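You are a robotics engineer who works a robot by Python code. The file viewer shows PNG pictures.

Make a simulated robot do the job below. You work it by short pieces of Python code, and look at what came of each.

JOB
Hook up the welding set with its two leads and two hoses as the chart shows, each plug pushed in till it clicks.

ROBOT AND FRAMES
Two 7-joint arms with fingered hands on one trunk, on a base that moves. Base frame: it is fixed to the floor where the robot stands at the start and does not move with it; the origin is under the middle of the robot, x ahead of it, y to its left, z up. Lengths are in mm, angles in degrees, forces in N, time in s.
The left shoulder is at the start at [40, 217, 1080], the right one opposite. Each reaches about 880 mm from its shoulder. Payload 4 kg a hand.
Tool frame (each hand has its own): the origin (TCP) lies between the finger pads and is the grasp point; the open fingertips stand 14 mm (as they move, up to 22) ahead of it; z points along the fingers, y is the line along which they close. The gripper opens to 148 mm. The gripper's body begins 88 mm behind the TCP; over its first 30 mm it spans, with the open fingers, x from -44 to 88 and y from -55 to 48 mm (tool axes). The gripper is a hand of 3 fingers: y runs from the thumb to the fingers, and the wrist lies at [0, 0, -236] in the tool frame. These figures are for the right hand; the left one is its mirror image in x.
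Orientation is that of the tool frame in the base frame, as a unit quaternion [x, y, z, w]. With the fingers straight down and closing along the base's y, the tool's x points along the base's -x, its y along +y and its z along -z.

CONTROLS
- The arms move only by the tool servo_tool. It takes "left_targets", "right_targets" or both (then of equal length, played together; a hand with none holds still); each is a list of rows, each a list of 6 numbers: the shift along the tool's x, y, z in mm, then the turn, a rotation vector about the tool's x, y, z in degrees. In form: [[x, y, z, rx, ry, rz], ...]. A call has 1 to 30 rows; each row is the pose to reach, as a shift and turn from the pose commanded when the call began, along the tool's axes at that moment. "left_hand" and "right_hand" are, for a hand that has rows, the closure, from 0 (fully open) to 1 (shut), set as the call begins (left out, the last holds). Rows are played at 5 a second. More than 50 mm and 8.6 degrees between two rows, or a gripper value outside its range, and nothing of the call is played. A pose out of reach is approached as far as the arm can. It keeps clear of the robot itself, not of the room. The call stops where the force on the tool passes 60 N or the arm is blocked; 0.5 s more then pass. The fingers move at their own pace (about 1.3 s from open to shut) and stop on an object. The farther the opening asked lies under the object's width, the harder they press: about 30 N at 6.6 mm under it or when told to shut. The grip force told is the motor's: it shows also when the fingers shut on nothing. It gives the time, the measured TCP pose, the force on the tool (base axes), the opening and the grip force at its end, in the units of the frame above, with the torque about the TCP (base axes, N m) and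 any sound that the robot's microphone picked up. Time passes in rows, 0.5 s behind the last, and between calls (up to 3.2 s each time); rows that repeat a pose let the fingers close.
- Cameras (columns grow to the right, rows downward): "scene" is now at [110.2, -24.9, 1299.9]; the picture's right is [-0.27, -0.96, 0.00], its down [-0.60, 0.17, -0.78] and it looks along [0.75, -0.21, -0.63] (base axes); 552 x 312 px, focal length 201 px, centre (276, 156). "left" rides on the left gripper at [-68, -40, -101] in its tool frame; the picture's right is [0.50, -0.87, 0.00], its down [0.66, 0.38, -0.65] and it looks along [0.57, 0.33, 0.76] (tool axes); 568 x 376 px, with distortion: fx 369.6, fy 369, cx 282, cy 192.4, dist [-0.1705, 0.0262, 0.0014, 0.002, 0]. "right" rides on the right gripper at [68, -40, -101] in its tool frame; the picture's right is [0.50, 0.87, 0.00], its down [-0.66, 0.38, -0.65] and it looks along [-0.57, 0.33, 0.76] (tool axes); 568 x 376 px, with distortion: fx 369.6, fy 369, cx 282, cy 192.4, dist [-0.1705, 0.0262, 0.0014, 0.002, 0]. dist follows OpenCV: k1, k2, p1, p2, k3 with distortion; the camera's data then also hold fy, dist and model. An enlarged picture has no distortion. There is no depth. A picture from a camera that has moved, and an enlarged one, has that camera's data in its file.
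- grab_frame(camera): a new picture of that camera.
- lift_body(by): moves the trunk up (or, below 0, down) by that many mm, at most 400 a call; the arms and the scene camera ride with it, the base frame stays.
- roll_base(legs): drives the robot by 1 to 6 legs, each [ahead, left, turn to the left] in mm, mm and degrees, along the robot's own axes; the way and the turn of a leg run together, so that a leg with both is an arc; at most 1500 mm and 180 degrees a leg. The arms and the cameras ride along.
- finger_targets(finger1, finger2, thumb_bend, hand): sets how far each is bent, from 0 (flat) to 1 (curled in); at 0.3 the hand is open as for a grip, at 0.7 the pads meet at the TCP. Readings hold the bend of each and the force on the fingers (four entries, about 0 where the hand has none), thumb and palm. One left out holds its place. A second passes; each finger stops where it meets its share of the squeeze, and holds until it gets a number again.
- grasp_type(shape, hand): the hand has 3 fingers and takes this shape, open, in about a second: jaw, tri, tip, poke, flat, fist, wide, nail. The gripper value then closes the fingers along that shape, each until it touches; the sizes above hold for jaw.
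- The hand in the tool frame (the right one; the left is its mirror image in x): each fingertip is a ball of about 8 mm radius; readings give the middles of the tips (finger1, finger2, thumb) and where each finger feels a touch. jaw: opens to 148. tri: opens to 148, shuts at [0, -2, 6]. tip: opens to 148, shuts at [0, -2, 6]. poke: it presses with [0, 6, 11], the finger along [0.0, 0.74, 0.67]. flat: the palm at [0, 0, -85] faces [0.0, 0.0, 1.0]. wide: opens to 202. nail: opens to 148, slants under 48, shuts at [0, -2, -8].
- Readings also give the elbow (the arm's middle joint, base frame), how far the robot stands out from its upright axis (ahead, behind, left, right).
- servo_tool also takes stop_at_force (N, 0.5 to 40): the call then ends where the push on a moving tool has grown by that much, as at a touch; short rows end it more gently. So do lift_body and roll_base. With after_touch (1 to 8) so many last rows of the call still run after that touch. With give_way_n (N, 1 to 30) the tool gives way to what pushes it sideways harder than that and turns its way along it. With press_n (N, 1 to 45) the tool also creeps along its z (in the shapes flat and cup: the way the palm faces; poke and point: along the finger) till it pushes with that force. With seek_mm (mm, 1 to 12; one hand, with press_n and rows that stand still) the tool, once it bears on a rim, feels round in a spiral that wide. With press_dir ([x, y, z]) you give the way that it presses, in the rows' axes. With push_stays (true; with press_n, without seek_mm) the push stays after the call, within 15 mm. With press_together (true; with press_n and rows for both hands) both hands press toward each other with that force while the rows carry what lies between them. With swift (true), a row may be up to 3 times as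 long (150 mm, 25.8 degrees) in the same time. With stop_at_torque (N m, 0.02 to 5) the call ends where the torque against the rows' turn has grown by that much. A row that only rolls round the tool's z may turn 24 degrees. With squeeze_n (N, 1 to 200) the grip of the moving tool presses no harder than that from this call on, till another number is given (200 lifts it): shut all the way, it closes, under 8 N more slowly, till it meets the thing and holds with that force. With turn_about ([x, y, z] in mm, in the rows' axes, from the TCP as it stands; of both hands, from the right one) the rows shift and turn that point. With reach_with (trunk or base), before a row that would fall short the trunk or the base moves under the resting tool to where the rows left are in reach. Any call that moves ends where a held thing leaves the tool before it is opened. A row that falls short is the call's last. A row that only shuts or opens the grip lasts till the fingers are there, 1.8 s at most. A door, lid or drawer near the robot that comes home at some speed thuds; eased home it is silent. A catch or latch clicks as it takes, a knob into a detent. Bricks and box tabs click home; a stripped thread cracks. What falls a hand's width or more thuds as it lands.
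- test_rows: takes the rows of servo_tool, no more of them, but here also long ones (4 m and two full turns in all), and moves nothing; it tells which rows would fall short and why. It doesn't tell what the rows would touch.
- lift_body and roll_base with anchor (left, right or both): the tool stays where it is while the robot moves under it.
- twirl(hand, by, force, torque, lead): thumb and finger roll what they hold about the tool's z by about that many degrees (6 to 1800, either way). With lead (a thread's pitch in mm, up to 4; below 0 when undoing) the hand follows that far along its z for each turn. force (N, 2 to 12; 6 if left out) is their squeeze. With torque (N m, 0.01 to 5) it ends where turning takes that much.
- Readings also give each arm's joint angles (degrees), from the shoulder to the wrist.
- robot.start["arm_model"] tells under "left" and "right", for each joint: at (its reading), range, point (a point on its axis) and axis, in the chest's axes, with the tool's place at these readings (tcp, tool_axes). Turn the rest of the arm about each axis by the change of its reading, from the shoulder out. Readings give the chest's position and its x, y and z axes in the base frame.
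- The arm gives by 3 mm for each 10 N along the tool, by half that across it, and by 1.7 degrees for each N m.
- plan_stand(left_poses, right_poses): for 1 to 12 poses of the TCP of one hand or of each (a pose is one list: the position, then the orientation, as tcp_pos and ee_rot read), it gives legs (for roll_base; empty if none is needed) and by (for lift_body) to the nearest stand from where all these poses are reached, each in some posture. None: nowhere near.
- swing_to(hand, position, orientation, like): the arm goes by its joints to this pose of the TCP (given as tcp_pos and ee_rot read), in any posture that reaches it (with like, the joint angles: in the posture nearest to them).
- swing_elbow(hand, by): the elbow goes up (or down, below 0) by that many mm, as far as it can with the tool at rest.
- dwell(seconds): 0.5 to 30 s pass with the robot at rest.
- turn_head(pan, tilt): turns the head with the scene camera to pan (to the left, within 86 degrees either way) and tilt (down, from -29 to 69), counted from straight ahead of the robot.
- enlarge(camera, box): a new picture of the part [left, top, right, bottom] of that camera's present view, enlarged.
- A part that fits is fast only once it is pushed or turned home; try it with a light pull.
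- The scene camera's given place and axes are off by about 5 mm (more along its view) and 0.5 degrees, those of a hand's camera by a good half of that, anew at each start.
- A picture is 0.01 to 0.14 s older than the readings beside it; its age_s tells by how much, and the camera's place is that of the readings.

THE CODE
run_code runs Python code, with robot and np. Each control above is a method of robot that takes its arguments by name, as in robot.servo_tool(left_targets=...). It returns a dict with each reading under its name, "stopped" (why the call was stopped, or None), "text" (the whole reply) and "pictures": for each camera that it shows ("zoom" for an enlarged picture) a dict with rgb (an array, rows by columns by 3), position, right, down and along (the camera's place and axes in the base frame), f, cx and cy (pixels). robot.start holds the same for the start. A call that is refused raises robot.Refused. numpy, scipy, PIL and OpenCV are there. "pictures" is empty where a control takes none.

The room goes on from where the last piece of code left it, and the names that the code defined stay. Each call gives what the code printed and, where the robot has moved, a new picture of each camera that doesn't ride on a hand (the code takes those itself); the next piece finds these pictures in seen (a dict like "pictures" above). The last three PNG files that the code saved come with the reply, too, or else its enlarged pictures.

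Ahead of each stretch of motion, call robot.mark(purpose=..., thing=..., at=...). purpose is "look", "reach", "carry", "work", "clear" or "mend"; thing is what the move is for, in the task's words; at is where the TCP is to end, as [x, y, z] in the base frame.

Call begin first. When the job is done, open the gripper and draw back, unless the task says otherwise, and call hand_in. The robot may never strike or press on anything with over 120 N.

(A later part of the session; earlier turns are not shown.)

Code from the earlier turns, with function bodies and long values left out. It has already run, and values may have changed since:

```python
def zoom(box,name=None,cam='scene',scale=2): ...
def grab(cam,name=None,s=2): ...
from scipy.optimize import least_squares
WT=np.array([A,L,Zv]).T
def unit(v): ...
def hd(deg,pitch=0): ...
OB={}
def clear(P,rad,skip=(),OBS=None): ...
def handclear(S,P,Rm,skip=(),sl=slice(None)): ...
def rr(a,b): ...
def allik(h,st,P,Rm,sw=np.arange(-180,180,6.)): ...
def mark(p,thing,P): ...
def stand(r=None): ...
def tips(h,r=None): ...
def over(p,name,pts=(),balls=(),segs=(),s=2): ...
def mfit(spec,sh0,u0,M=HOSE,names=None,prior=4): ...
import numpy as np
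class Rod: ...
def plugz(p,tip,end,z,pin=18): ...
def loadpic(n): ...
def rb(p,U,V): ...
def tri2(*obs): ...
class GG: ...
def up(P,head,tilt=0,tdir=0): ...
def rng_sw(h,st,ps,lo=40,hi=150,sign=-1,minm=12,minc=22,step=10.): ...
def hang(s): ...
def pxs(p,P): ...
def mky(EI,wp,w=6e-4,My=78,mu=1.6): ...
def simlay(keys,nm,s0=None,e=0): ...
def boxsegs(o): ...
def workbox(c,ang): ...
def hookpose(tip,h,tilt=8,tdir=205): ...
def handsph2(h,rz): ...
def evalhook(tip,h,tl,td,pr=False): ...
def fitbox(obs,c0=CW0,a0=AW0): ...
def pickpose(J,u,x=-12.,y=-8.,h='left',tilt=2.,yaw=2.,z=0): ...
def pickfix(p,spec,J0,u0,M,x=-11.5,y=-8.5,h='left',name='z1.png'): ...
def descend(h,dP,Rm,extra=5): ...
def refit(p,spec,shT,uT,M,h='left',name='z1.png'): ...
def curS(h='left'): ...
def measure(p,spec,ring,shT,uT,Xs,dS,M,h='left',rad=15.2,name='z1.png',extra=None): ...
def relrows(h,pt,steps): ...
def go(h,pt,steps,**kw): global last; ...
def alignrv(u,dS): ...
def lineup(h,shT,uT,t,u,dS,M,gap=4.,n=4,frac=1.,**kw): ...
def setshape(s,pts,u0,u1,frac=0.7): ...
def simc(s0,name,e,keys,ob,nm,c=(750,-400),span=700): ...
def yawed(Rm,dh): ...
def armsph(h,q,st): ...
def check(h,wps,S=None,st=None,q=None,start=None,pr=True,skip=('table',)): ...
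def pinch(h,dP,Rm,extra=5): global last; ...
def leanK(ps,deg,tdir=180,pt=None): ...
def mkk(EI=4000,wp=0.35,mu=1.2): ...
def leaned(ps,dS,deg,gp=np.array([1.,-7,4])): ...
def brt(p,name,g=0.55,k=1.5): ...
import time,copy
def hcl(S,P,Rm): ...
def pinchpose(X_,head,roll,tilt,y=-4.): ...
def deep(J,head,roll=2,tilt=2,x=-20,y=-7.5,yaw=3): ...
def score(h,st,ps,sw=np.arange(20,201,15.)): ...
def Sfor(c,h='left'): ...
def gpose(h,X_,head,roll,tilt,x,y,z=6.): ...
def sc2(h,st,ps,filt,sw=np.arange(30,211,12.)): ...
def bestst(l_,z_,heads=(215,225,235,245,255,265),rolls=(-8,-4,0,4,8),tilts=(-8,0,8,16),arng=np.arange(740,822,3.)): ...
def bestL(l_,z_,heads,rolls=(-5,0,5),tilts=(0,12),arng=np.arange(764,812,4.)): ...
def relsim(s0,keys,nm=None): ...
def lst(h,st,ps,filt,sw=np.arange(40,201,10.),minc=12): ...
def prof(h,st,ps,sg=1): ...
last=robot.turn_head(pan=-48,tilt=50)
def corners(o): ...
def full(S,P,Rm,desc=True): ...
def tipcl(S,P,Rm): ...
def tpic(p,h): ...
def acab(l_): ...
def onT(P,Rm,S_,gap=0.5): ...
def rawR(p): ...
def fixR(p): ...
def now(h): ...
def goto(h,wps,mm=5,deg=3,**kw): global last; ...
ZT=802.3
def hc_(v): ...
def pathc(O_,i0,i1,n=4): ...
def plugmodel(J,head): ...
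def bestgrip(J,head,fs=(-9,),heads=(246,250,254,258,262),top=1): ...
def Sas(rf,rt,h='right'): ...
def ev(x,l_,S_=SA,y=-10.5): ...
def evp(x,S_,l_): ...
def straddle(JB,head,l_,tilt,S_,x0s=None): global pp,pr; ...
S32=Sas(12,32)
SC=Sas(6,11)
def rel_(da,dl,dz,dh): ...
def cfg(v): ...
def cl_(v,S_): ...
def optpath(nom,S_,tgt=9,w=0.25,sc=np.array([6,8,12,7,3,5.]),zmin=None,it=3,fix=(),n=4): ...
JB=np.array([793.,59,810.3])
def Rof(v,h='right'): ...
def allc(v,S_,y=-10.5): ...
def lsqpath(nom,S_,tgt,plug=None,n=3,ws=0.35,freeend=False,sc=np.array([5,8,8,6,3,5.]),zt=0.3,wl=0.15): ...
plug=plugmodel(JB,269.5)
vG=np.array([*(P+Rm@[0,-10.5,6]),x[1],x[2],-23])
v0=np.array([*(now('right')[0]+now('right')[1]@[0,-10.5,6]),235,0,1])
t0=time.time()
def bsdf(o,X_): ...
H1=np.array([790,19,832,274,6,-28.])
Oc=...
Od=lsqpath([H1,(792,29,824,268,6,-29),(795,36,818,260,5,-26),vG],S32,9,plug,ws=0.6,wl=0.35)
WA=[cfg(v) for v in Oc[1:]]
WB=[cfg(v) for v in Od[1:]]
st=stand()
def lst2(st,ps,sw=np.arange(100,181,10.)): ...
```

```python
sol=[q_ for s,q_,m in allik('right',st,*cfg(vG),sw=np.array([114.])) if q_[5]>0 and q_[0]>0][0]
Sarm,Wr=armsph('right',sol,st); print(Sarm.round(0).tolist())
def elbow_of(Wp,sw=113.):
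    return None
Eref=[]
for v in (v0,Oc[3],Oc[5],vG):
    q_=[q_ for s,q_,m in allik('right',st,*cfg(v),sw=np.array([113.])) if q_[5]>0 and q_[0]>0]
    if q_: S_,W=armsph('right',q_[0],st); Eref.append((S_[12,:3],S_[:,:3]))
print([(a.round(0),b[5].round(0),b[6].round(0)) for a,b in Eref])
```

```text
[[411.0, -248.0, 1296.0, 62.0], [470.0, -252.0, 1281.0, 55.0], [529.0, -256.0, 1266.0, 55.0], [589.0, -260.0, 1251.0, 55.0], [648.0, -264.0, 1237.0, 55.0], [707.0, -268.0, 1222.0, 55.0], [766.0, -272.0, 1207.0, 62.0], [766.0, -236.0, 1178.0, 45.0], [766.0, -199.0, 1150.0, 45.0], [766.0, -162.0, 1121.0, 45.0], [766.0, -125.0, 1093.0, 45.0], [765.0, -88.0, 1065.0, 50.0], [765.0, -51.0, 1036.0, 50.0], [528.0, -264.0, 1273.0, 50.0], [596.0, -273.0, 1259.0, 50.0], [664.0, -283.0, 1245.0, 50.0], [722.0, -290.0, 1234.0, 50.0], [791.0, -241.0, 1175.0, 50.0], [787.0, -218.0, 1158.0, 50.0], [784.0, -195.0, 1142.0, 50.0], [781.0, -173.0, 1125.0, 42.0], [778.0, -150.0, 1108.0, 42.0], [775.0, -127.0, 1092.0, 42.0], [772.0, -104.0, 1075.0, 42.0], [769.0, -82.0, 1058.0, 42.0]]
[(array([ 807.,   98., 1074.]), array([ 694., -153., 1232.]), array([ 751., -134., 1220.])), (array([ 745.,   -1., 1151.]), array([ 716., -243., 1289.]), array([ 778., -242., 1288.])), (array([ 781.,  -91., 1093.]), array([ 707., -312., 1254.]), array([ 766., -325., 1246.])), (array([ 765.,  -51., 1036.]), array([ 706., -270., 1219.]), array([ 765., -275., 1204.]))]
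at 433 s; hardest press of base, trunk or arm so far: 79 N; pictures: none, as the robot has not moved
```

```python
fd=unit(np.array([0,-0.8,0.6]))
def armres(v,y=-10.5,tg=17):
    Rm=Rof(v); Wp=np.array(v[:3])+Rm@(np.array([0,0,-236.])-[0,y,6]); X_=Wp+np.array([0,47,94,141.])[:,None]*fd; r_=np.array([50,50,45,45.])
    c=np.min([bsdf(OB[k],X_) for k in ('inverter','board','cooler')],axis=0)-r_; return np.clip(tg-c,0,None),c.min()
def lsqpath(nom,S_,tgt,plug=None,n=3,ws=0.6,sc=np.array([5,8,8,6,3,5.]),zt=0.3,wl=0.35,free0=False,y=-10.5,extra=None):
    O0=np.array(nom,float); m=len(O0); i0=0 if free0 else 1
    def unpack(x): O_=O0.copy(); O_[i0:m-1]+=x.reshape(-1,6)*sc; return O_
    def samples(O_): return [O_[i]+(O_[i+1]-O_[i])*k/n for i in range(m-1) for k in range(n)]+[O_[-1]]
    def f(x):
        O_=unpack(x); r=[]
        for v in samples(O_):
            c,W=allc(v,S_,y); r.append(np.clip(tgt-c,0,None)**1.5/2); T3_=W[[0,7,14]]; r.append(3*np.clip(ZT+8+zt-T3_[:,2],0,None)); r.append(armres(v,y)[0]*0.8)
            if plug is not None: r.append(4*np.clip(1.2-(np.linalg.norm(T3_[:,None]-plug[0][None],axis=2)-8.3-plug[1]).min(1),0,None))
        if free0: r.append([0.8*(O_[0,2]-O0[0,2])])
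        if extra: r.append(extra(O_))
        r.append(ws*(np.diff(O_,2,axis=0)/sc).ravel()); r.append(wl*(np.diff(O_,axis=0)/sc).ravel()); return np.concatenate(r)
    s_=least_squares(f,np.zeros((m-1-i0)*6),max_nfev=30); O_=unpack(s_.x)
    print(O_.round(0).tolist()); print('hand',[round(float(allc(v,S_,y)[0].min())) for v in samples(O_)]); print('arm',[round(float(armres(v,y)[1])) for v in samples(O_)])
    if plug is not None: print('plug',[round(float((np.linalg.norm(allc(v,S_,y)[1][[0,7,14]][:,None]-plug[0][None],axis=2)-8-plug[1]).min()),1) for v in samples(O_)])
    return O_
for l_,tilt in ((42,-19),(38,-19),(42,-17)):
    x,c,tc,P,Rm,T3_=straddle(JB,269.5,l_,tilt,S32); v=np.array([*(P+Rm@[0,-10.5,6]),x[1],x[2],tilt]); print(v.round(1),c,armres(v)[1],(T3_[:,2]-ZT).round(1))
x,c,tc,P,Rm,T3_=straddle(JB,269.5,40,-18.5,S32); vG=np.array([*(P+Rm@[0,-10.5,6]),x[1],x[2],-18.5])
Od=lsqpath([(791,25,831,270,6,-20),(793,33,824,265,6,-21),(795,38,818,259,5,-20),vG],S32,9,plug,free0=True)
Oc=lsqpath([v0,(801,86,860,232,2,-2),(800,66,900,238,3,-6),(798,45,915,250,7,-11),(797,28,900,266,9,-16),(795,22,865,274,8,-20),Od[0]],SC,10)
WA=[cfg(v) for v in Oc[1:]]; WB=[cfg(v) for v in Od[1:]]
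o=check('right',WA,S=SC); o=check('right',WA+WB,S=SC)
```

```text
[796.6  42.  812.9 254.2   5.6 -19. ] (5.4, 'cooler', 26) 24.539658434296427 [15.6  8.9  8.5]
[796.3  38.  812.7 254.6   5.  -19. ] (6.2, 'cooler', 26) 21.03660370190316 [15.2  8.5  8.5]
[796.5  42.  813.  254.5   6.  -17. ] (4.1, 'cooler', 26) 30.535304044967276 [15.5  9.4  8.5]
[[797.0, 12.0, 831.0, 281.0, 9.0, -17.0], [797.0, 23.0, 826.0, 271.0, 7.0, -20.0], [796.0, 33.0, 815.0, 256.0, 4.0, -20.0], [796.0, 40.0, 813.0, 254.0, 6.0, -18.0]]
hand [9, 9, 8, 7, 7, 7, 7, 7, 6, 6]
arm [17, 17, 17, 17, 17, 16, 16, 19, 22, 25]
plug [8.1, 7.0, 6.1, 5.2, 3.7, 2.6, 1.6, 1.4, 1.2, 1.2]
[[795.0, 100.0, 832.0, 235.0, 0.0, 1.0], [803.0, 84.0, 866.0, 233.0, 3.0, -6.0], [806.0, 67.0, 893.0, 234.0, 6.0, -13.0], [805.0, 49.0, 906.0, 242.0, 9.0, -19.0], [803.0, 29.0, 895.0, 257.0, 10.0, -21.0], [800.0, 16.0, 868.0, 272.0, 11.0, -21.0], [797.0, 12.0, 831.0, 281.0, 9.0, -17.0]]
hand [8, 9, 11, 12, 12, 11, 11, 10, 9, 9, 9, 9, 9, 9, 9, 9, 10, 9, 9]
arm [33, 42, 51, 51, 42, 33, 27, 21, 17, 17, 27, 35, 44, 55, 45, 34, 27, 21, 17]
check {'err': 0.3, 'arm': (21.3, 'inverter', 11, 18), 'hand': (8.4, 'torch', 18, 0), 'marg': 21} [  71.   77. -115.   96. -125.   36.  -95.] sw 122
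check {'err': 0.3, 'arm': (21.1, 'inverter', 11, 19), 'hand': (5.6, 'cooler', 26, 26), 'marg': 21} [  66.   71. -109.   94. -136.   43.  -60.] sw 120
at 433 s; hardest press of base, trunk or arm so far: 79 N; pictures: none, as the robot has not moved
```

```python
SG=Sas(8.5,21)
vGc=vG.copy()
Oe=lsqpath([vGc,(792,15,818,256,4,-19),(785,-12,830,250,2,-15),(778,-42,845,238,0,-8),(760,-70,858,224,0,-3),(725,-82,865,213,1,0),(685,-84,866,206,1,0)],SG,13,None,zt=2,ws=0.6,wl=0.3)
WE=[cfg(v) for v in Oe[1:]]
o=check('right',WA+WB+WE,S=SG); q_=o['q']; 
sol=[q_ for s,q_,m in allik('right',st,*cfg(vG),sw=np.array([115.])) if q_[5]>0 and q_[0]>0][0]
o=check('right',WE,S=SG,q=sol,start=cfg(vG))
```

```text
[[796.0, 40.0, 813.0, 254.0, 6.0, -18.0], [796.0, 37.0, 814.0, 253.0, 4.0, -22.0], [786.0, -9.0, 848.0, 305.0, 8.0, -16.0], [767.0, -39.0, 863.0, 310.0, 8.0, -12.0], [743.0, -59.0, 868.0, 287.0, 7.0, -8.0], [715.0, -73.0, 868.0, 250.0, 4.0, -4.0], [685.0, -84.0, 866.0, 206.0, 1.0, 0.0]]
hand [6, 7, 8, 8, 7, 11, 14, 24, 28, 23, 18, 15, 13, 14, 18, 23, 20, 18, 17]
arm [25, 20, 16, 11, 15, 16, 21, 24, 28, 31, 31, 32, 34, 37, 39, 33, 29, 28, 30]
check {'err': 0.3, 'arm': (17.3, 'inverter', 11, 32), 'hand': (0.9, 'chartbase', 18, 12), 'marg': 21} [  74.   83. -114.  122. -135.   70.  -17.] sw 117
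check {'err': 0.2, 'arm': (14.8, 'inverter', 11, 5), 'hand': (5.0, 'chartbase', 25, 3), 'marg': 22} [  61.   83.  -99.  122. -136.   72.  -19.] sw 115
at 433 s; hardest press of base, trunk or arm so far: 79 N; pictures: none, as the robot has not moved
```

```python
for hm in (266,280):
    ex=lambda O_:np.clip(O_[:,3]-hm,0,None)*1.5
    Oe=lsqpath([vGc,(793,22,818,260,4,-19),(788,0,828,264,4,-17),(782,-25,840,260,2,-12),(772,-52,850,246,1,-6),(750,-74,858,228,0,-2),(720,-82,865,214,1,0),(685,-84,866,206,1,0)],SG,11,None,zt=2,ws=0.6,wl=0.3,extra=ex)
    WE=[cfg(v) for v in Oe[1:]]; o=check('right',WE,S=SG,q=sol,start=cfg(vG))
    if hm==266: Oe266=Oe
Oe280=Oe
```

```text
[[796.0, 40.0, 813.0, 254.0, 6.0, -18.0], [800.0, 38.0, 814.0, 251.0, 5.0, -21.0], [796.0, 23.0, 826.0, 269.0, 7.0, -20.0], [779.0, -37.0, 881.0, 267.0, -1.0, -18.0], [758.0, -64.0, 900.0, 257.0, -3.0, -13.0], [735.0, -75.0, 898.0, 243.0, -2.0, -7.0], [710.0, -80.0, 885.0, 225.0, -1.0, -3.0], [685.0, -84.0, 866.0, 206.0, 1.0, 0.0]]
hand [6, 7, 8, 8, 7, 6, 7, 8, 10, 17, 18, 20, 14, 13, 12, 11, 11, 11, 12, 13, 15, 17]
arm [25, 22, 18, 15, 15, 16, 17, 15, 23, 23, 29, 35, 42, 44, 47, 50, 48, 47, 42, 38, 33, 30]
check {'err': 0.3, 'arm': (16.2, 'inverter', 11, 6), 'hand': (5.2, 'chartbase', 25, 5), 'marg': 22} [  59.   83.  -98.  122. -136.   73.  -19.] sw 115
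[[796.0, 40.0, 813.0, 254.0, 6.0, -18.0], [799.0, 38.0, 814.0, 251.0, 5.0, -22.0], [796.0, 13.0, 833.0, 280.0, 8.0, -18.0], [785.0, -12.0, 847.0, 280.0, 7.0, -15.0], [766.0, -33.0, 855.0, 269.0, 5.0, -12.0], [741.0, -51.0, 860.0, 251.0, 4.0, -8.0], [714.0, -68.0, 864.0, 229.0, 2.0, -4.0], [685.0, -84.0, 866.0, 206.0, 1.0, 0.0]]
hand [6, 7, 8, 8, 6, 7, 9, 10, 12, 16, 16, 16, 17, 17, 17, 18, 17, 17, 18, 18, 20, 17]
arm [25, 21, 18, 14, 16, 18, 16, 17, 18, 20, 23, 26, 29, 31, 34, 37, 38, 33, 30, 28, 28, 30]
check {'err': 0.3, 'arm': (17.1, 'inverter', 10, 0), 'hand': (5.9, 'chartbase', 25, 3), 'marg': 22} [  59.   83.  -98.  122. -136.   73.  -19.] sw 115
at 433 s; hardest press of base, trunk or arm so far: 79 N; pictures: none, as the robot has not moved
```

```python
o=check('right',WA,S=SC)
if o['err']<1 and o['arm'][0]>15 and o['hand'][0]>7:
    mark('reach','blue hose, free plug',WA[-1][0])
    goto('right',WA[:3],mm=8,deg=3.5,stop_at_force=4)
    o=check('right',WA[3:],S=SC)
    if not last['stopped'] and o['arm'][0]>14:
        goto('right',WA[3:],mm=8,deg=4,stop_at_force=4)
    R1=grab('right'); brt(R1,'z1.png',0.8,1.4); Pp,Rp=tpic(R1,'right'); print(Pp-WA[-1][0],rr(Rp,WA[-1][1]))
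    q_=np.array(last['right_joint angles']); S_,W=armsph('right',q_,stand()); print(clear(S_[:,:3],S_[:,3]))
```

```text
check {'err': 0.3, 'arm': (21.3, 'inverter', 11, 18), 'hand': (8.4, 'torch', 18, 0), 'marg': 21} [  71.   77. -115.   96. -125.   36.  -95.] sw 122
right stop None t 437.6 P [811.   42.1 913.1] F [-0.6  0.4  0.8] T [-0.  0.  0.] q [  76.   77. -105.  107. -144.   67.  -55.] sw 109 elbow [ 777. -261. 1258.] 
  >> right joints allow a turn about the tool's z of: [240.0, -130.0]
  >> hardest press of base, trunk or arm so far: 79 N
  >> stops so far: 2
right tips [[8.3, 5.1, 6.1], [-9.5, 5.3, 6.6], [0.1, -9.6, 6.2]] bend [0.69, 0.69, 0.69] ff [0.1, 0.2, 0.0, 0.1, 0.1, 0.0] w 3.8 gf 0.0
check {'err': 0.3, 'arm': (21.0, 'inverter', 11, 9), 'hand': (8.7, 'chartbase', 18, 1), 'marg': 20} [  70.   77. -113.   97. -125.   37.  -96.] sw 122
right stop None t 441.7 P [807.5  11.7 835.7] F [ 0.2 -0.8 -0.6] T [ 0.  0. -0.] q [  69.   78. -111.   98. -126.   37.  -96.] sw 121 elbow [ 772. -275. 1248.] 
  >> right joints allow a turn about the tool's z of: [280.0, -90.0]
  >> hardest press of base, trunk or arm so far: 79 N
  >> stops so far: 2
right tips [[8.3, 5.1, 6.1], [-9.5, 5.3, 6.6], [0.1, -9.6, 6.2]] bend [0.69, 0.69, 0.69] ff [0.0, 0.0, 0.1, 0.0, 0.0, 0.1] w 3.8 gf 0.0
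[ 0.7 -0.6 -0.8] 0.42038871431166797
(19.1, 'inverter', 11)
at 442 s; hardest press of base, trunk or arm so far: 79 N; pictures: scene, z1.png
```

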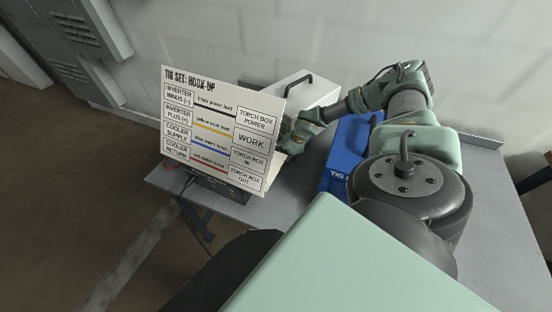

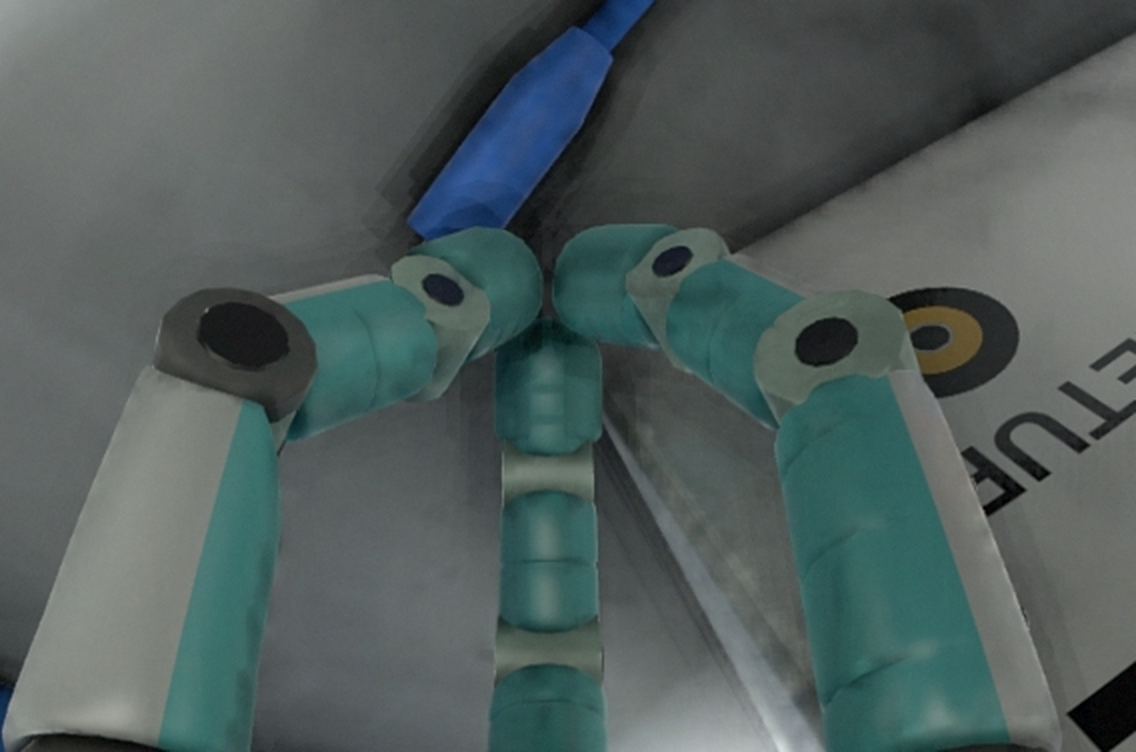

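```python
import inspect
print(now('right'))
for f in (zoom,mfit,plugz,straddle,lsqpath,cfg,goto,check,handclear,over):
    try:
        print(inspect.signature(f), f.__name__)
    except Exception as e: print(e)
Z1=zoom([190,0,340,130],'z1.png','right')
```

```text
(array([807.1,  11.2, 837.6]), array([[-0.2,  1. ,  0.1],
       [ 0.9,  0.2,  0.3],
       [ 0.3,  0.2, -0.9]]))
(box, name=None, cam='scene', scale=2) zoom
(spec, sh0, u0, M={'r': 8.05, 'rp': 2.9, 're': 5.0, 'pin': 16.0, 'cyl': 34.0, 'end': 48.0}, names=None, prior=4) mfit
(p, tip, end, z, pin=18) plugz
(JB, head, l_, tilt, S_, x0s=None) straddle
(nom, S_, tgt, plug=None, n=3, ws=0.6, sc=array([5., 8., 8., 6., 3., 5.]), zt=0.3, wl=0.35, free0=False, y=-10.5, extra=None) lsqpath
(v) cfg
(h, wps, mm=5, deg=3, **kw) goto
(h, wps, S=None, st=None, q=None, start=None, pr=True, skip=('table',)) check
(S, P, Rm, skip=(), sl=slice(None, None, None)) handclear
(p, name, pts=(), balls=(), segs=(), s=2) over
at 442 s; hardest press of base, trunk or arm so far: 79 N; pictures: z1.png
```

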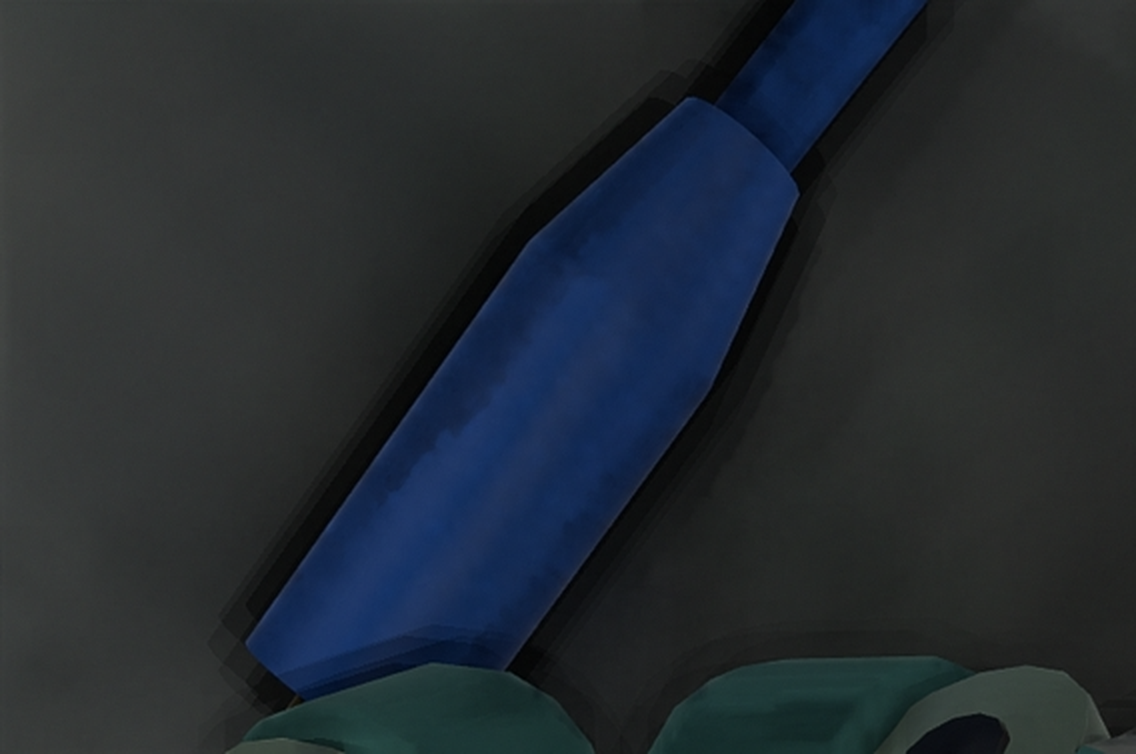

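```python
spec={'side':[(300,565),(400,424),(500,283),(540,626),(620,512),(690,414)],'ring':[(530,243),(711,382)],'sh':[(246,645),(270,673)],'rear':[(690,98),(740,122),(780,163),(798,192)]}
u0=hd(269.5); sh0=np.array(JB)+48*u0
sh,u=mfit([(Z1,spec)],sh0,u0,names=['o1.png'],prior=8)
print('J',sh-48*u)
# with z constraint
```

```text
fit res [0.0, 0.1, 0.2, 0.1, 0.1, 0.2, 0.0, 0.2, 0.1, 0.0, 0.1, 0.1, 0.2, 0.0] sd [0.5 0.2 1.5 0.  0. ]
sh [791.5   8.5 808. ] (271.3, 1.2) moved [-1.1 -2.5 -2.3]
J [790.4  56.5 807. ]
at 442 s; hardest press of base, trunk or arm so far: 79 N; pictures: o1.png
```

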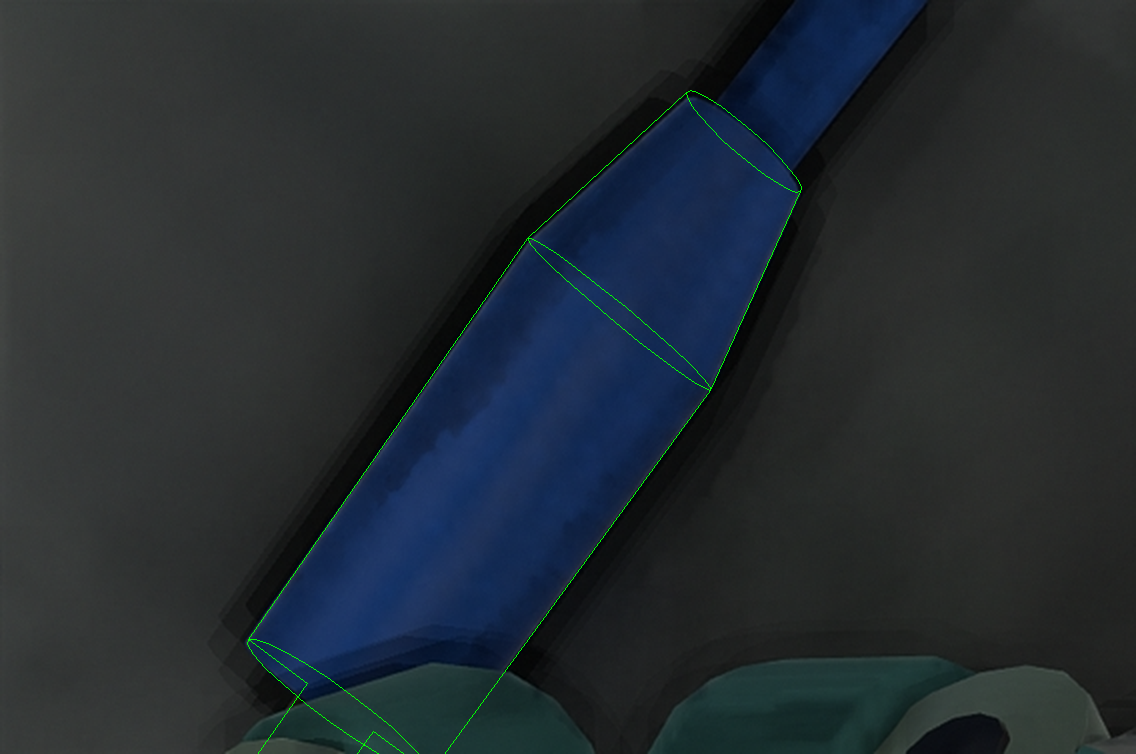

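```python
cam=WT.T@np.array(Z1['position']); print('cam',cam)
for zz in (808,809,810.3):
    k=(zz-cam[2])/((sh[2]+(sh-48*u)[2])/2-cam[2])
    print(zz,cam+(sh-cam)*k, cam+(sh-48*u-cam)*k)
k=(809.5-cam[2])/((sh[2]+(sh-48*u)[2])/2-cam[2]); shB=cam+(sh-cam)*k; JB2=cam+(sh-48*u-cam)*k; JB2[2]=810.3
print(JB2,shB)
for l_ in (40,37,34):
    r=straddle(JB2,271.3,l_,-18.5,S32); print(l_,np.round(r[0],1),r[1],np.round(r[2],1),np.round(r[5],1).tolist())
print(last['right_fingertips'], last['right_joint angles'])
```

```text
cam [742.2  33.9 945.8]
808 [791.3   8.6 808.5] [790.2  56.4 807.5]
809 [791.    8.8 809.5] [789.8  56.3 808.5]
810.3 [790.5   9.1 810.8] [789.4  56.1 809.8]
[789.7  56.2 810.3] [790.8   8.9 810. ]
40 [793.9 254.9   4.4] (5.8, 'cooler', 26) [6.6 1.2 1.2] [[812.1, 45.3, 817.4], [807.5, 26.1, 810.8], [773.2, 45.6, 811.1]]
37 [793.7 255.7   4.1] (6.2, 'cooler', 26) [6.  1.1 1.2] [[811.9, 42.6, 817.4], [807.5, 23.3, 810.8], [773.0, 42.3, 811.4]]
34 [793.7 256.6   3.7] (6.8, 'cooler', 26) [5.8 1.2 1.2] [[811.8, 39.8, 817.4], [807.7, 20.5, 810.8], [772.9, 39.0, 811.7]]
[[8.3, 5.1, 6.1], [-9.5, 5.3, 6.6], [0.1, -9.6, 6.2]] [68.6, 77.8, -110.9, 97.6, -126.2, 37.0, -95.9]
at 442 s; hardest press of base, trunk or arm so far: 79 N; pictures: none, as the robot has not moved
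```

```python
JB=JB2.copy(); hB=271.3
r=straddle(JB,hB,36.5,-18.5,S32); Pg,Rg=r[3],r[4]
gl=Pg+Rg@np.array([0,-10.5,6.]); vG=np.array([*gl,r[0][1],r[0][2],-18.5]); print(vG, r[1],r[2])
# current v
Pn,Rn=now('right'); gl0=Pn+Rn@np.array([0,-10.5,6.]); print(gl0)
v0=np.array([*gl0,*Od[0][3:]]); print('rot diff',rr(cfg(v0)[1],Rn))
nom=[v0,(795.5,21,825,271,7,-19.5),(794,31,816,257,4.3,-19.5),vG]
Od2=lsqpath(nom,S32,7,plug=plugmodel(JB,hB),n=4)
WB=[cfg(v) for v in Od2[1:]]
o=check('right',WB,S=S32)
```

```text
[793.7  36.5 812.9 256.    4.  -18.5] (6.2, 'cooler', 26) [5.9 1.2 1.2]
[797.6  11.  830.2]
rot diff 0.42038871431166797
[[798.0, 11.0, 830.0, 281.0, 9.0, -17.0], [796.0, 19.0, 825.0, 272.0, 6.0, -18.0], [794.0, 27.0, 820.0, 263.0, 4.0, -19.0], [794.0, 36.0, 813.0, 256.0, 4.0, -18.0]]
hand [9, 8, 8, 7, 7, 7, 7, 7, 7, 7, 7, 6, 6]
arm [16, 17, 18, 19, 20, 20, 19, 18, 17, 18, 18, 20, 21]
plug [5.6, 5.3, 5.0, 4.7, 4.6, 4.1, 3.7, 3.4, 3.1, 2.4, 1.9, 1.5, 1.2]
check {'err': 0.3, 'arm': (20.3, 'inverter', 11, 0), 'hand': (6.2, 'cooler', 26, 6), 'marg': 31} [  64.   72. -107.   94. -133.   41.  -65.] sw 119
at 442 s; hardest press of base, trunk or arm so far: 79 N; pictures: none, as the robot has not moved
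```

```python
mark('reach','blue hose plug',Pg)
last=robot.finger_targets(thumb_bend=0.572,hand='right'); print(last['right_fingertips'])
T=np.array(last['right_fingertips'])
if -36<T[2,1]<-28:
    goto('right',WB,mm=3,deg=3,stop_at_force=3.5,hold=1)
    print(last['stopped'],np.round(tips('right'),1).tolist())
    R2=grab('right'); brt(R2,'r2.png')
```

```text
[[8.3, 5.1, 6.1], [-9.5, 5.3, 6.6], [-0.2, -17.7, 5.6]]
at 443 s; hardest press of base, trunk or arm so far: 79 N; pictures: scene
```

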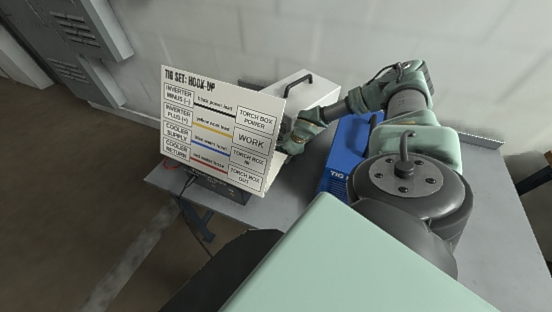

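```python
print(last['text'][:1500])
g=robot.grab_frame(camera='right'); print(g.keys()); print(g['text'][:1500])
R2=grab('right'); brt(R2,'r2.png')
```

```text
time_s: 443.0
left_tcp_pos: [131.9, 239.8, 976.0]
left_ee_rot: [0.928, 0.347, 0.122, -0.066]
left_contact_force: [-0.4, 1.1, 0.1]
left_mean force: [0.13, 0.28, 0.08]
left_torque: [0.01, -0.03, 0.01]
left_grip_width: 35.4
left_grip_force: 0.2
left_shape: jaw
left_bend: [0.61, 0.61, 0.6]
left_finger forces: [0.1, 0.1, 0.0, 0.0, 0.0, 0.1]
left_fingertips: [[-21.4, 13.3, 6.3], [22.3, 12.1, 4.9], [0.5, -25.0, 6.3]]
left_joint angles: [91.0, 66.7, -111.9, 133.0, 83.0, -80.9, -4.3]
left_elbow: [-177.1, 236.7, 1284.7]
right_tcp_pos: [767.6, -250.3, 835.8]
right_ee_rot: [0.731, 0.661, 0.167, -0.037]
right_contact_force: [0.1, 0.4, -0.2]
right_mean force: [0.21, -0.1, -0.3]
right_torque: [0.04, 0.0, -0.03]
right_grip_width: 9.1
right_grip_force: 0.1
right_shape: fingers
right_bend: [0.69, 0.69, 0.65]
right_finger forces: [0.0, 0.1, 0.0, 0.0, 0.0, 0.0]
right_fingertips: [[8.3, 5.1, 6.1], [-9.5, 5.3, 6.6], [-0.2, -17.7, 5.6]]
right_joint angles: [68.7, 77.8, -110.9, 97.6, -126.2, 37.0, -95.9]
right_elbow: [641.6, -510.4, 1248.4]
trunk travel left (down, up): [-464.0, 42.0]
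robot x, y, heading: [115.4, -264.8, 51.5]
stands out: [455.0, 276.0, 610.0, 633.0]
chest position: [118.7, -261.3, 1293.3]
chest axes: [[0.6213, 0.7836, -0.0031], [-0.7836, 0.6213, 0.0006], [0.0024, 0.0021, 1.0]]
head pan, tilt: [-47.9, 50.0]
hardest press of base, trunk or arm so far: 79 N
stops so far: 2
dict_keys(['stopped', 'text', 'taken', 'pictures'])
taken
at 443 s; hardest press of base, trunk or arm so far: 79 N; pictures: r2.png
```

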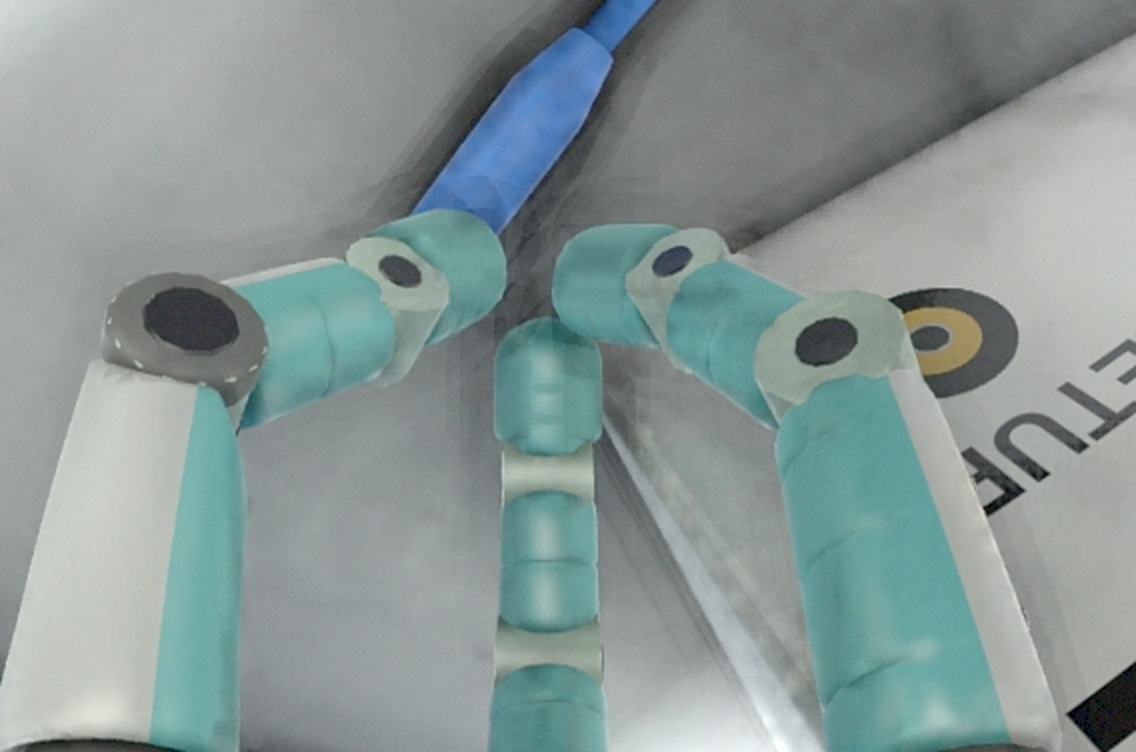

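```python
Pn,Rn=now('right')
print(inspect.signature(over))
bl=[(Pn+Rn@np.array(t),8) for t in ([8.3,5.1,6.1],[-9.5,5.3,6.6],[0,-17.7,5.6],[0,-32,6])]
over(R2,'o2.png',balls=bl)
```

```text
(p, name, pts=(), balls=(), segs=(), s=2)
at 443 s; hardest press of base, trunk or arm so far: 79 N; pictures: o2.png
```

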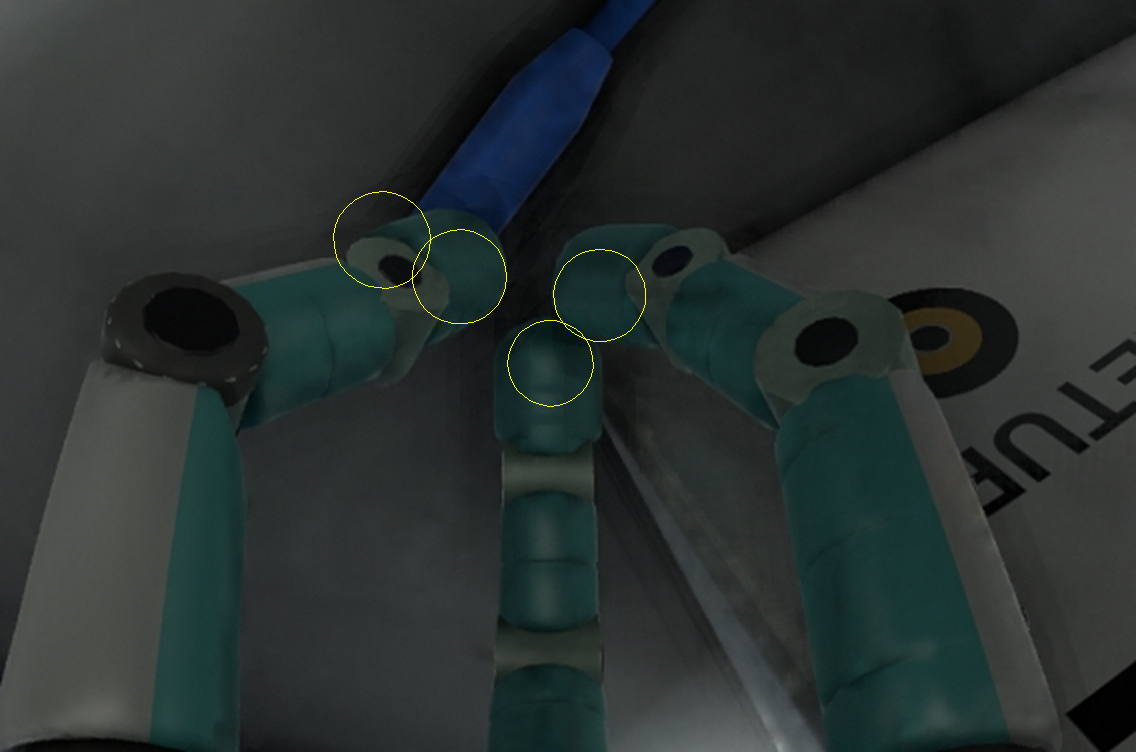

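```python
last=robot.dwell(seconds=1.5); print(last['right_fingertips'],last['right_bend'])
T=np.array(last['right_fingertips'])
if -36<T[2,1]<-28:
    goto('right',WB,mm=3,deg=3,stop_at_force=3.5,hold=1)
    print(last['stopped'],np.round(tips('right'),1).tolist())
    R2=grab('right'); brt(R2,'r2.png')
```

```text
[[8.3, 5.1, 6.1], [-9.5, 5.3, 6.6], [-0.2, -30.0, 6.6]] [0.69, 0.69, 0.59]
right stop None t 447.3 P [801.8  32.1 818.6] F [-0.7 -0.2  1. ] T [ 0. -0.  0.] q [  66.   73. -109.   95. -133.   41.  -63.] sw 120 elbow [ 775. -247. 1230.] 
  >> right joints allow a turn about the tool's z of: [290.0, -130.0]
  >> hardest press of base, trunk or arm so far: 79 N
  >> stops so far: 2
right tips [[8.3, 5.1, 6.1], [-9.5, 5.3, 6.6], [0.2, -32.1, 6.2]] bend [0.69, 0.69, 0.57] ff [0.1, 0.1, 0.1, 0.0, 0.0, 0.1] w 23.0 gf 0.0
None [[809.4, 40.4, 815.8], [805.9, 24.0, 809.7], [771.7, 41.9, 810.7]]
at 447 s; hardest press of base, trunk or arm so far: 79 N; pictures: scene, r2.png
```

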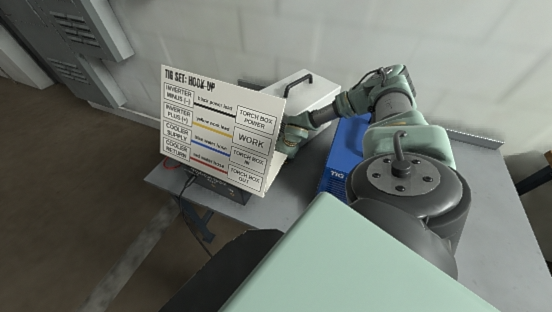

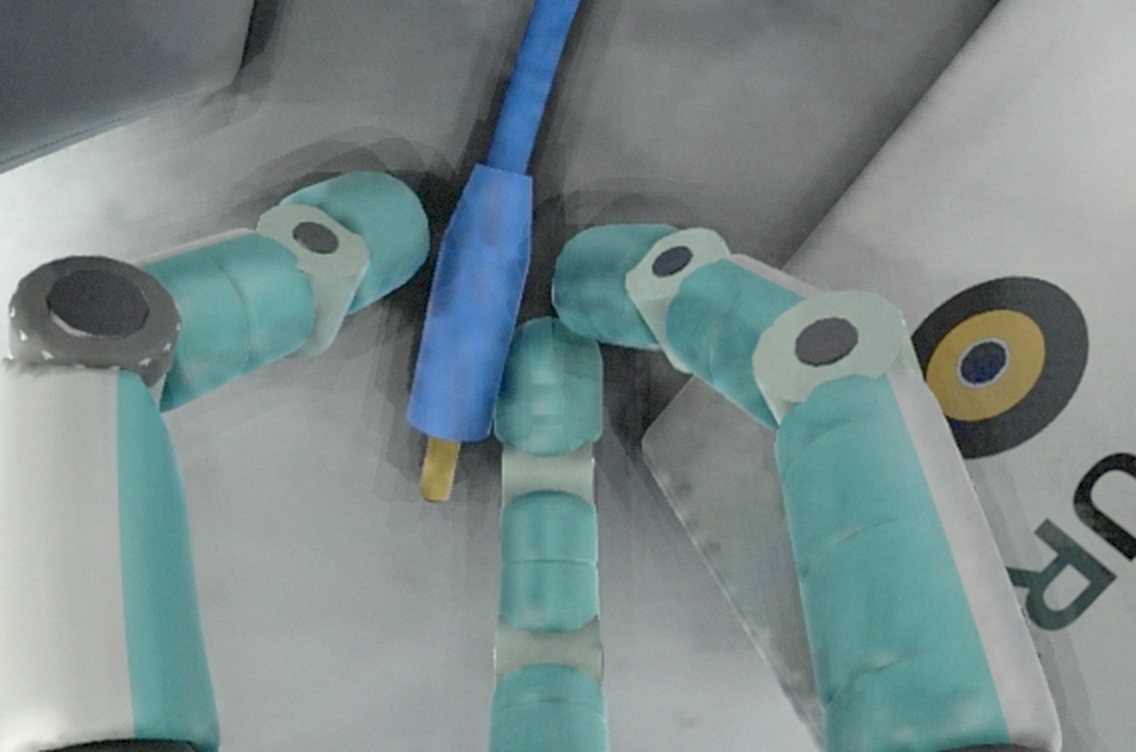

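```python
Z2=zoom([180,60,330,270],'z2.png','right')
for l_,tl in ((32,-18.5),(32,-16),(30,-15),(30,-13)):
    r=straddle(JB,hB,l_,tl,S32); print(l_,tl,np.round(r[0],1),r[1],np.round(r[2],1),np.round(r[5],1).tolist(), armres(np.r_[r[0][0],l_,812.5,r[0][1],r[0][2],tl])[1])
```

```text
32 -18.5 [793.8 256.5   3.4] (7.6, 'cooler', 21) [5.9 1.3 1.2] [[811.9, 37.8, 817.4], [807.7, 18.5, 810.8], [772.9, 37.0, 811.9]] 17.223269650355256
32 -16 [793.8 256.5   4.1] (5.2, 'cooler', 26) [5.9 1.2 1.2] [[811.9, 37.9, 816.5], [807.6, 18.4, 810.8], [772.9, 37.0, 810.9]] 26.498063825827685
30 -15 [793.9 256.9   4.1] (4.7, 'cooler', 26) [5.9 1.2 1.2] [[812.0, 36.1, 816.2], [807.8, 16.4, 810.9], [773.0, 34.9, 810.8]] 26.76974204564297
30 -13 [793.8 257.    4.8] (3.0, 'cooler', 26) [5.8 1.2 1.2] [[812.0, 36.2, 816.3], [807.8, 16.4, 811.6], [773.0, 34.8, 810.8]] 24.300465776463724
at 447 s; hardest press of base, trunk or arm so far: 79 N; pictures: z2.png
```

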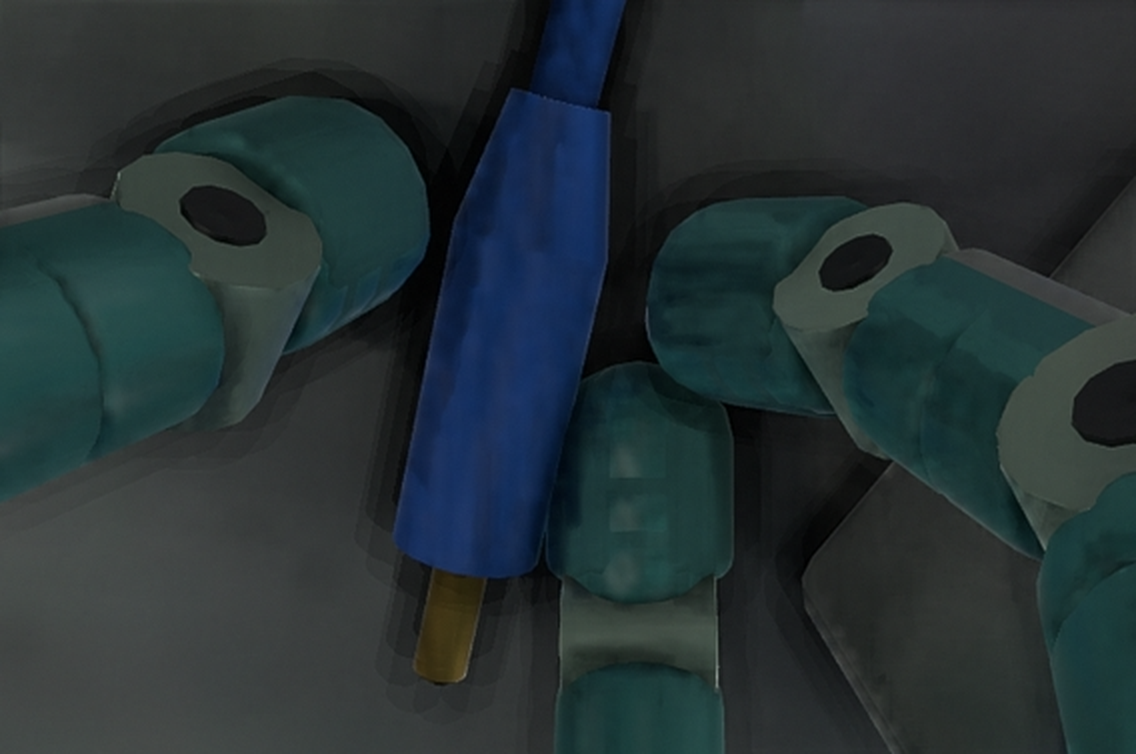

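```python
spec={'side':[(440,300),(420,410),(400,520),(597,310),(575,410),(550,515)],'ring':[(456,218),(607,262)],'sh':[(395,545),(440,570),(500,577),(537,565)],'rear':[(513,90),(610,113)],'pin':[(424,615),(479,615)],'tiprim':[(440,682)]}
sh,u=mfit([(Z2,spec)],shB,hd(271),prior=8); print('J',sh-48*u)
Pn,Rn=now('right'); print('tool J',Rn.T@(sh-48*u-Pn),'sh',Rn.T@(sh-Pn))
gl=Pn+Rn@np.array([0,-10.5,6.]); print(gl)
v1=np.array([gl[0]+0.3,gl[1]-5,gl[2]-0.4,256,4.0,-17.5]); print(cl_(v1,S32))
P1,R1m=cfg(v1); print(np.round([P1+R1m@np.array(t) for t in last['right_fingertips']],1), rr(R1m,Rn))
```

```text
fit res [0.1, 0.3, 0.4, 0.1, 0.0, 0.0, 0.3, 0.0, 0.3, 0.1, 0.1, 0.1, 0.1, 0.0, 0.2, 0.1, 0.0] sd [0.2 0.3 0.7 0.  0. ]
sh [789.9   8.2 809.3] (269.4, 5.1) moved [-0.9 -0.7 -0.7]
J [790.4  56.  805. ]
tool J [ 15.4 -17.9  18.6] sh [-27.7  -6.4   0.7]
[792.5  36.3 812.6]
(5.1, 'torch', 32)
[[809.7  35.3 815.7]
 [806.2  18.9 809.9]
 [772.   36.8 810.6]] 0.8292825633777187
at 447 s; hardest press of base, trunk or arm so far: 79 N; pictures: none, as the robot has not moved
```

```python
P1=Pn+np.array([0.8,-5,-0.3]); print(clear(P1+S32[:,:3]@Rn.T,S32[:,3],skip=('table',)))
goto('right',[(P1,Rn)],mm=2.5,stop_at_force=4)
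if last['stopped'] is None:
    P2=P1+np.array([0,0,-0.8])
    goto('right',[(P2,Rn)],mm=0.3,hold=4,right_hand=1.0,squeeze_n=30)
    print(np.round(tips('right'),1).tolist())
R3=grab('right'); brt(R3,'r3.png')
```

```text
(6.0, 'torch', 32)
right stop None t 448.4 P [803.3  27.2 817.7] F [-0.   0.7  0.3] T [ 0. -0.  0.] q [  66.   73. -109.   96. -134.   40.  -63.] sw 121 elbow [ 776. -251. 1229.] 
  >> right joints allow a turn about the tool's z of: [250.0, -130.0]
  >> hardest press of base, trunk or arm so far: 79 N
  >> stops so far: 2
right tips [[8.3, 5.1, 6.1], [-9.5, 5.3, 6.6], [0.2, -32.1, 6.2]] bend [0.69, 0.69, 0.57] ff [0.0, 0.0, 0.0, 0.1, 0.0, 0.1] w 23.0 gf 0.0
right stop None t 451.5 P [802.2  27.9 817.4] F [-0.5  0.5  2.1] T [-0.  0.  0.] q [  66.   73. -109.   96. -134.   40.  -63.] sw 121 elbow [ 774. -252. 1230.] 
  >> left_mean force: [0.23, -0.18, -0.06]
  >> right_mean force: [-0.17, -0.39, 1.48]
  >> right_touch: [-, -, [0.5, -20.2, 5.7]]
  >> right joints allow a turn about the tool's z of: [250.0, -130.0]
  >> hardest press of base, trunk or arm so far: 79 N
  >> stops so far: 2
right tips [[3.9, -0.4, 5.2], [-5.9, 2.6, 5.3], [0.1, -24.0, 5.7]] bend [0.72, 0.71, 0.6] ff [0.0, 0.0, 0.0, 0.1, 17.7, 0.0] w 17.6 gf 20.7
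[[803.4, 33.2, 813.7], [804.2, 23.4, 810.7], [779.8, 35.5, 810.5]]
at 452 s; hardest press of base, trunk or arm so far: 79 N; pictures: scene, r3.png
```

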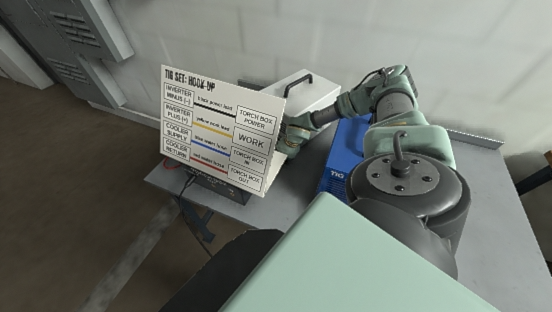

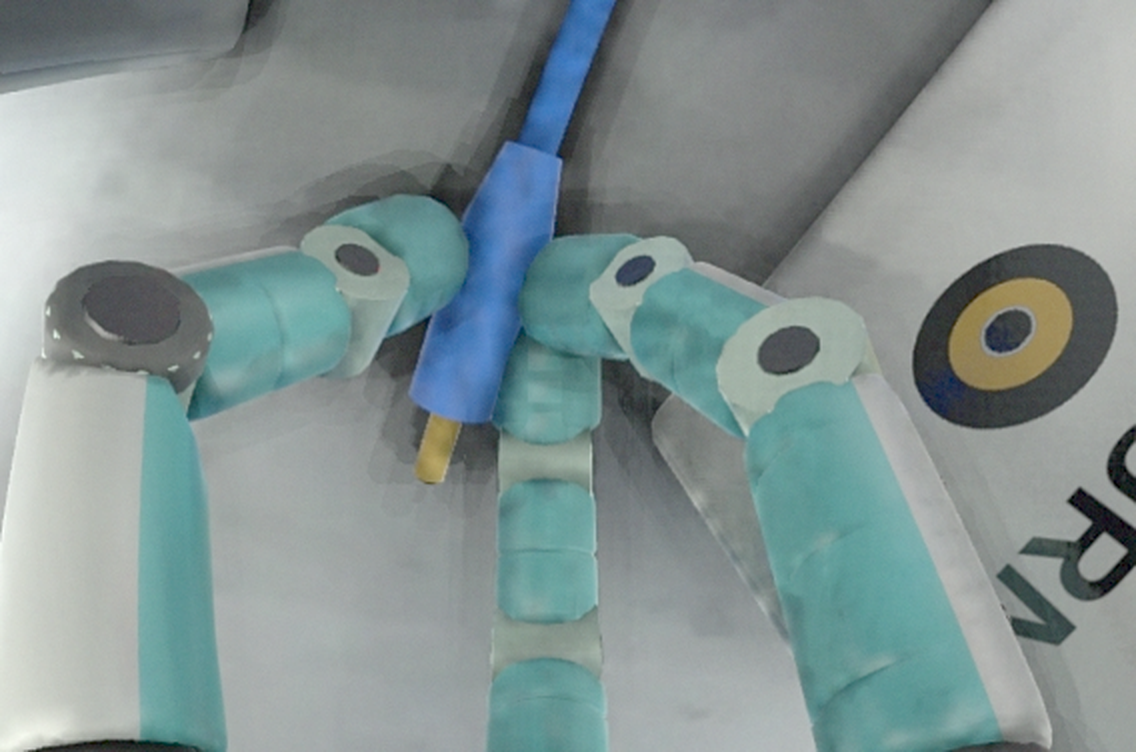

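```python
print([l for l in last['text'].split('\n') if l.startswith('right')])
Z3=zoom([180,60,330,270],'z3.png','right')
```

```text
['right_tcp_pos: [768.0, -233.5, 817.4]', 'right_ee_rot: [0.864, 0.476, 0.157, -0.049]', 'right_contact_force: [-0.3, 0.6, 2.1]', 'right_mean force: [-0.17, -0.39, 1.48]', 'right_torque: [0.0, 0.02, 0.02]', 'right_grip_width: 17.6', 'right_grip_force: 20.7', 'right_shape: jaw', 'right_bend: [0.72, 0.71, 0.6]', 'right_finger forces: [0.0, 0.0, 0.0, 0.1, 17.7, 0.0]', 'right_fingertips: [[3.9, -0.4, 5.2], [-5.9, 2.6, 5.3], [0.1, -24.0, 5.7]]', 'right_touch: [-, -, [0.5, -20.2, 5.7]]', 'right_joint angles: [65.7, 73.3, -109.2, 95.7, -133.6, 40.0, -63.0]', 'right_elbow: [651.0, -489.2, 1230.1]', "right joints allow a turn about the tool's z of: [250.0, -130.0]"]
at 452 s; hardest press of base, trunk or arm so far: 79 N; pictures: z3.png
```

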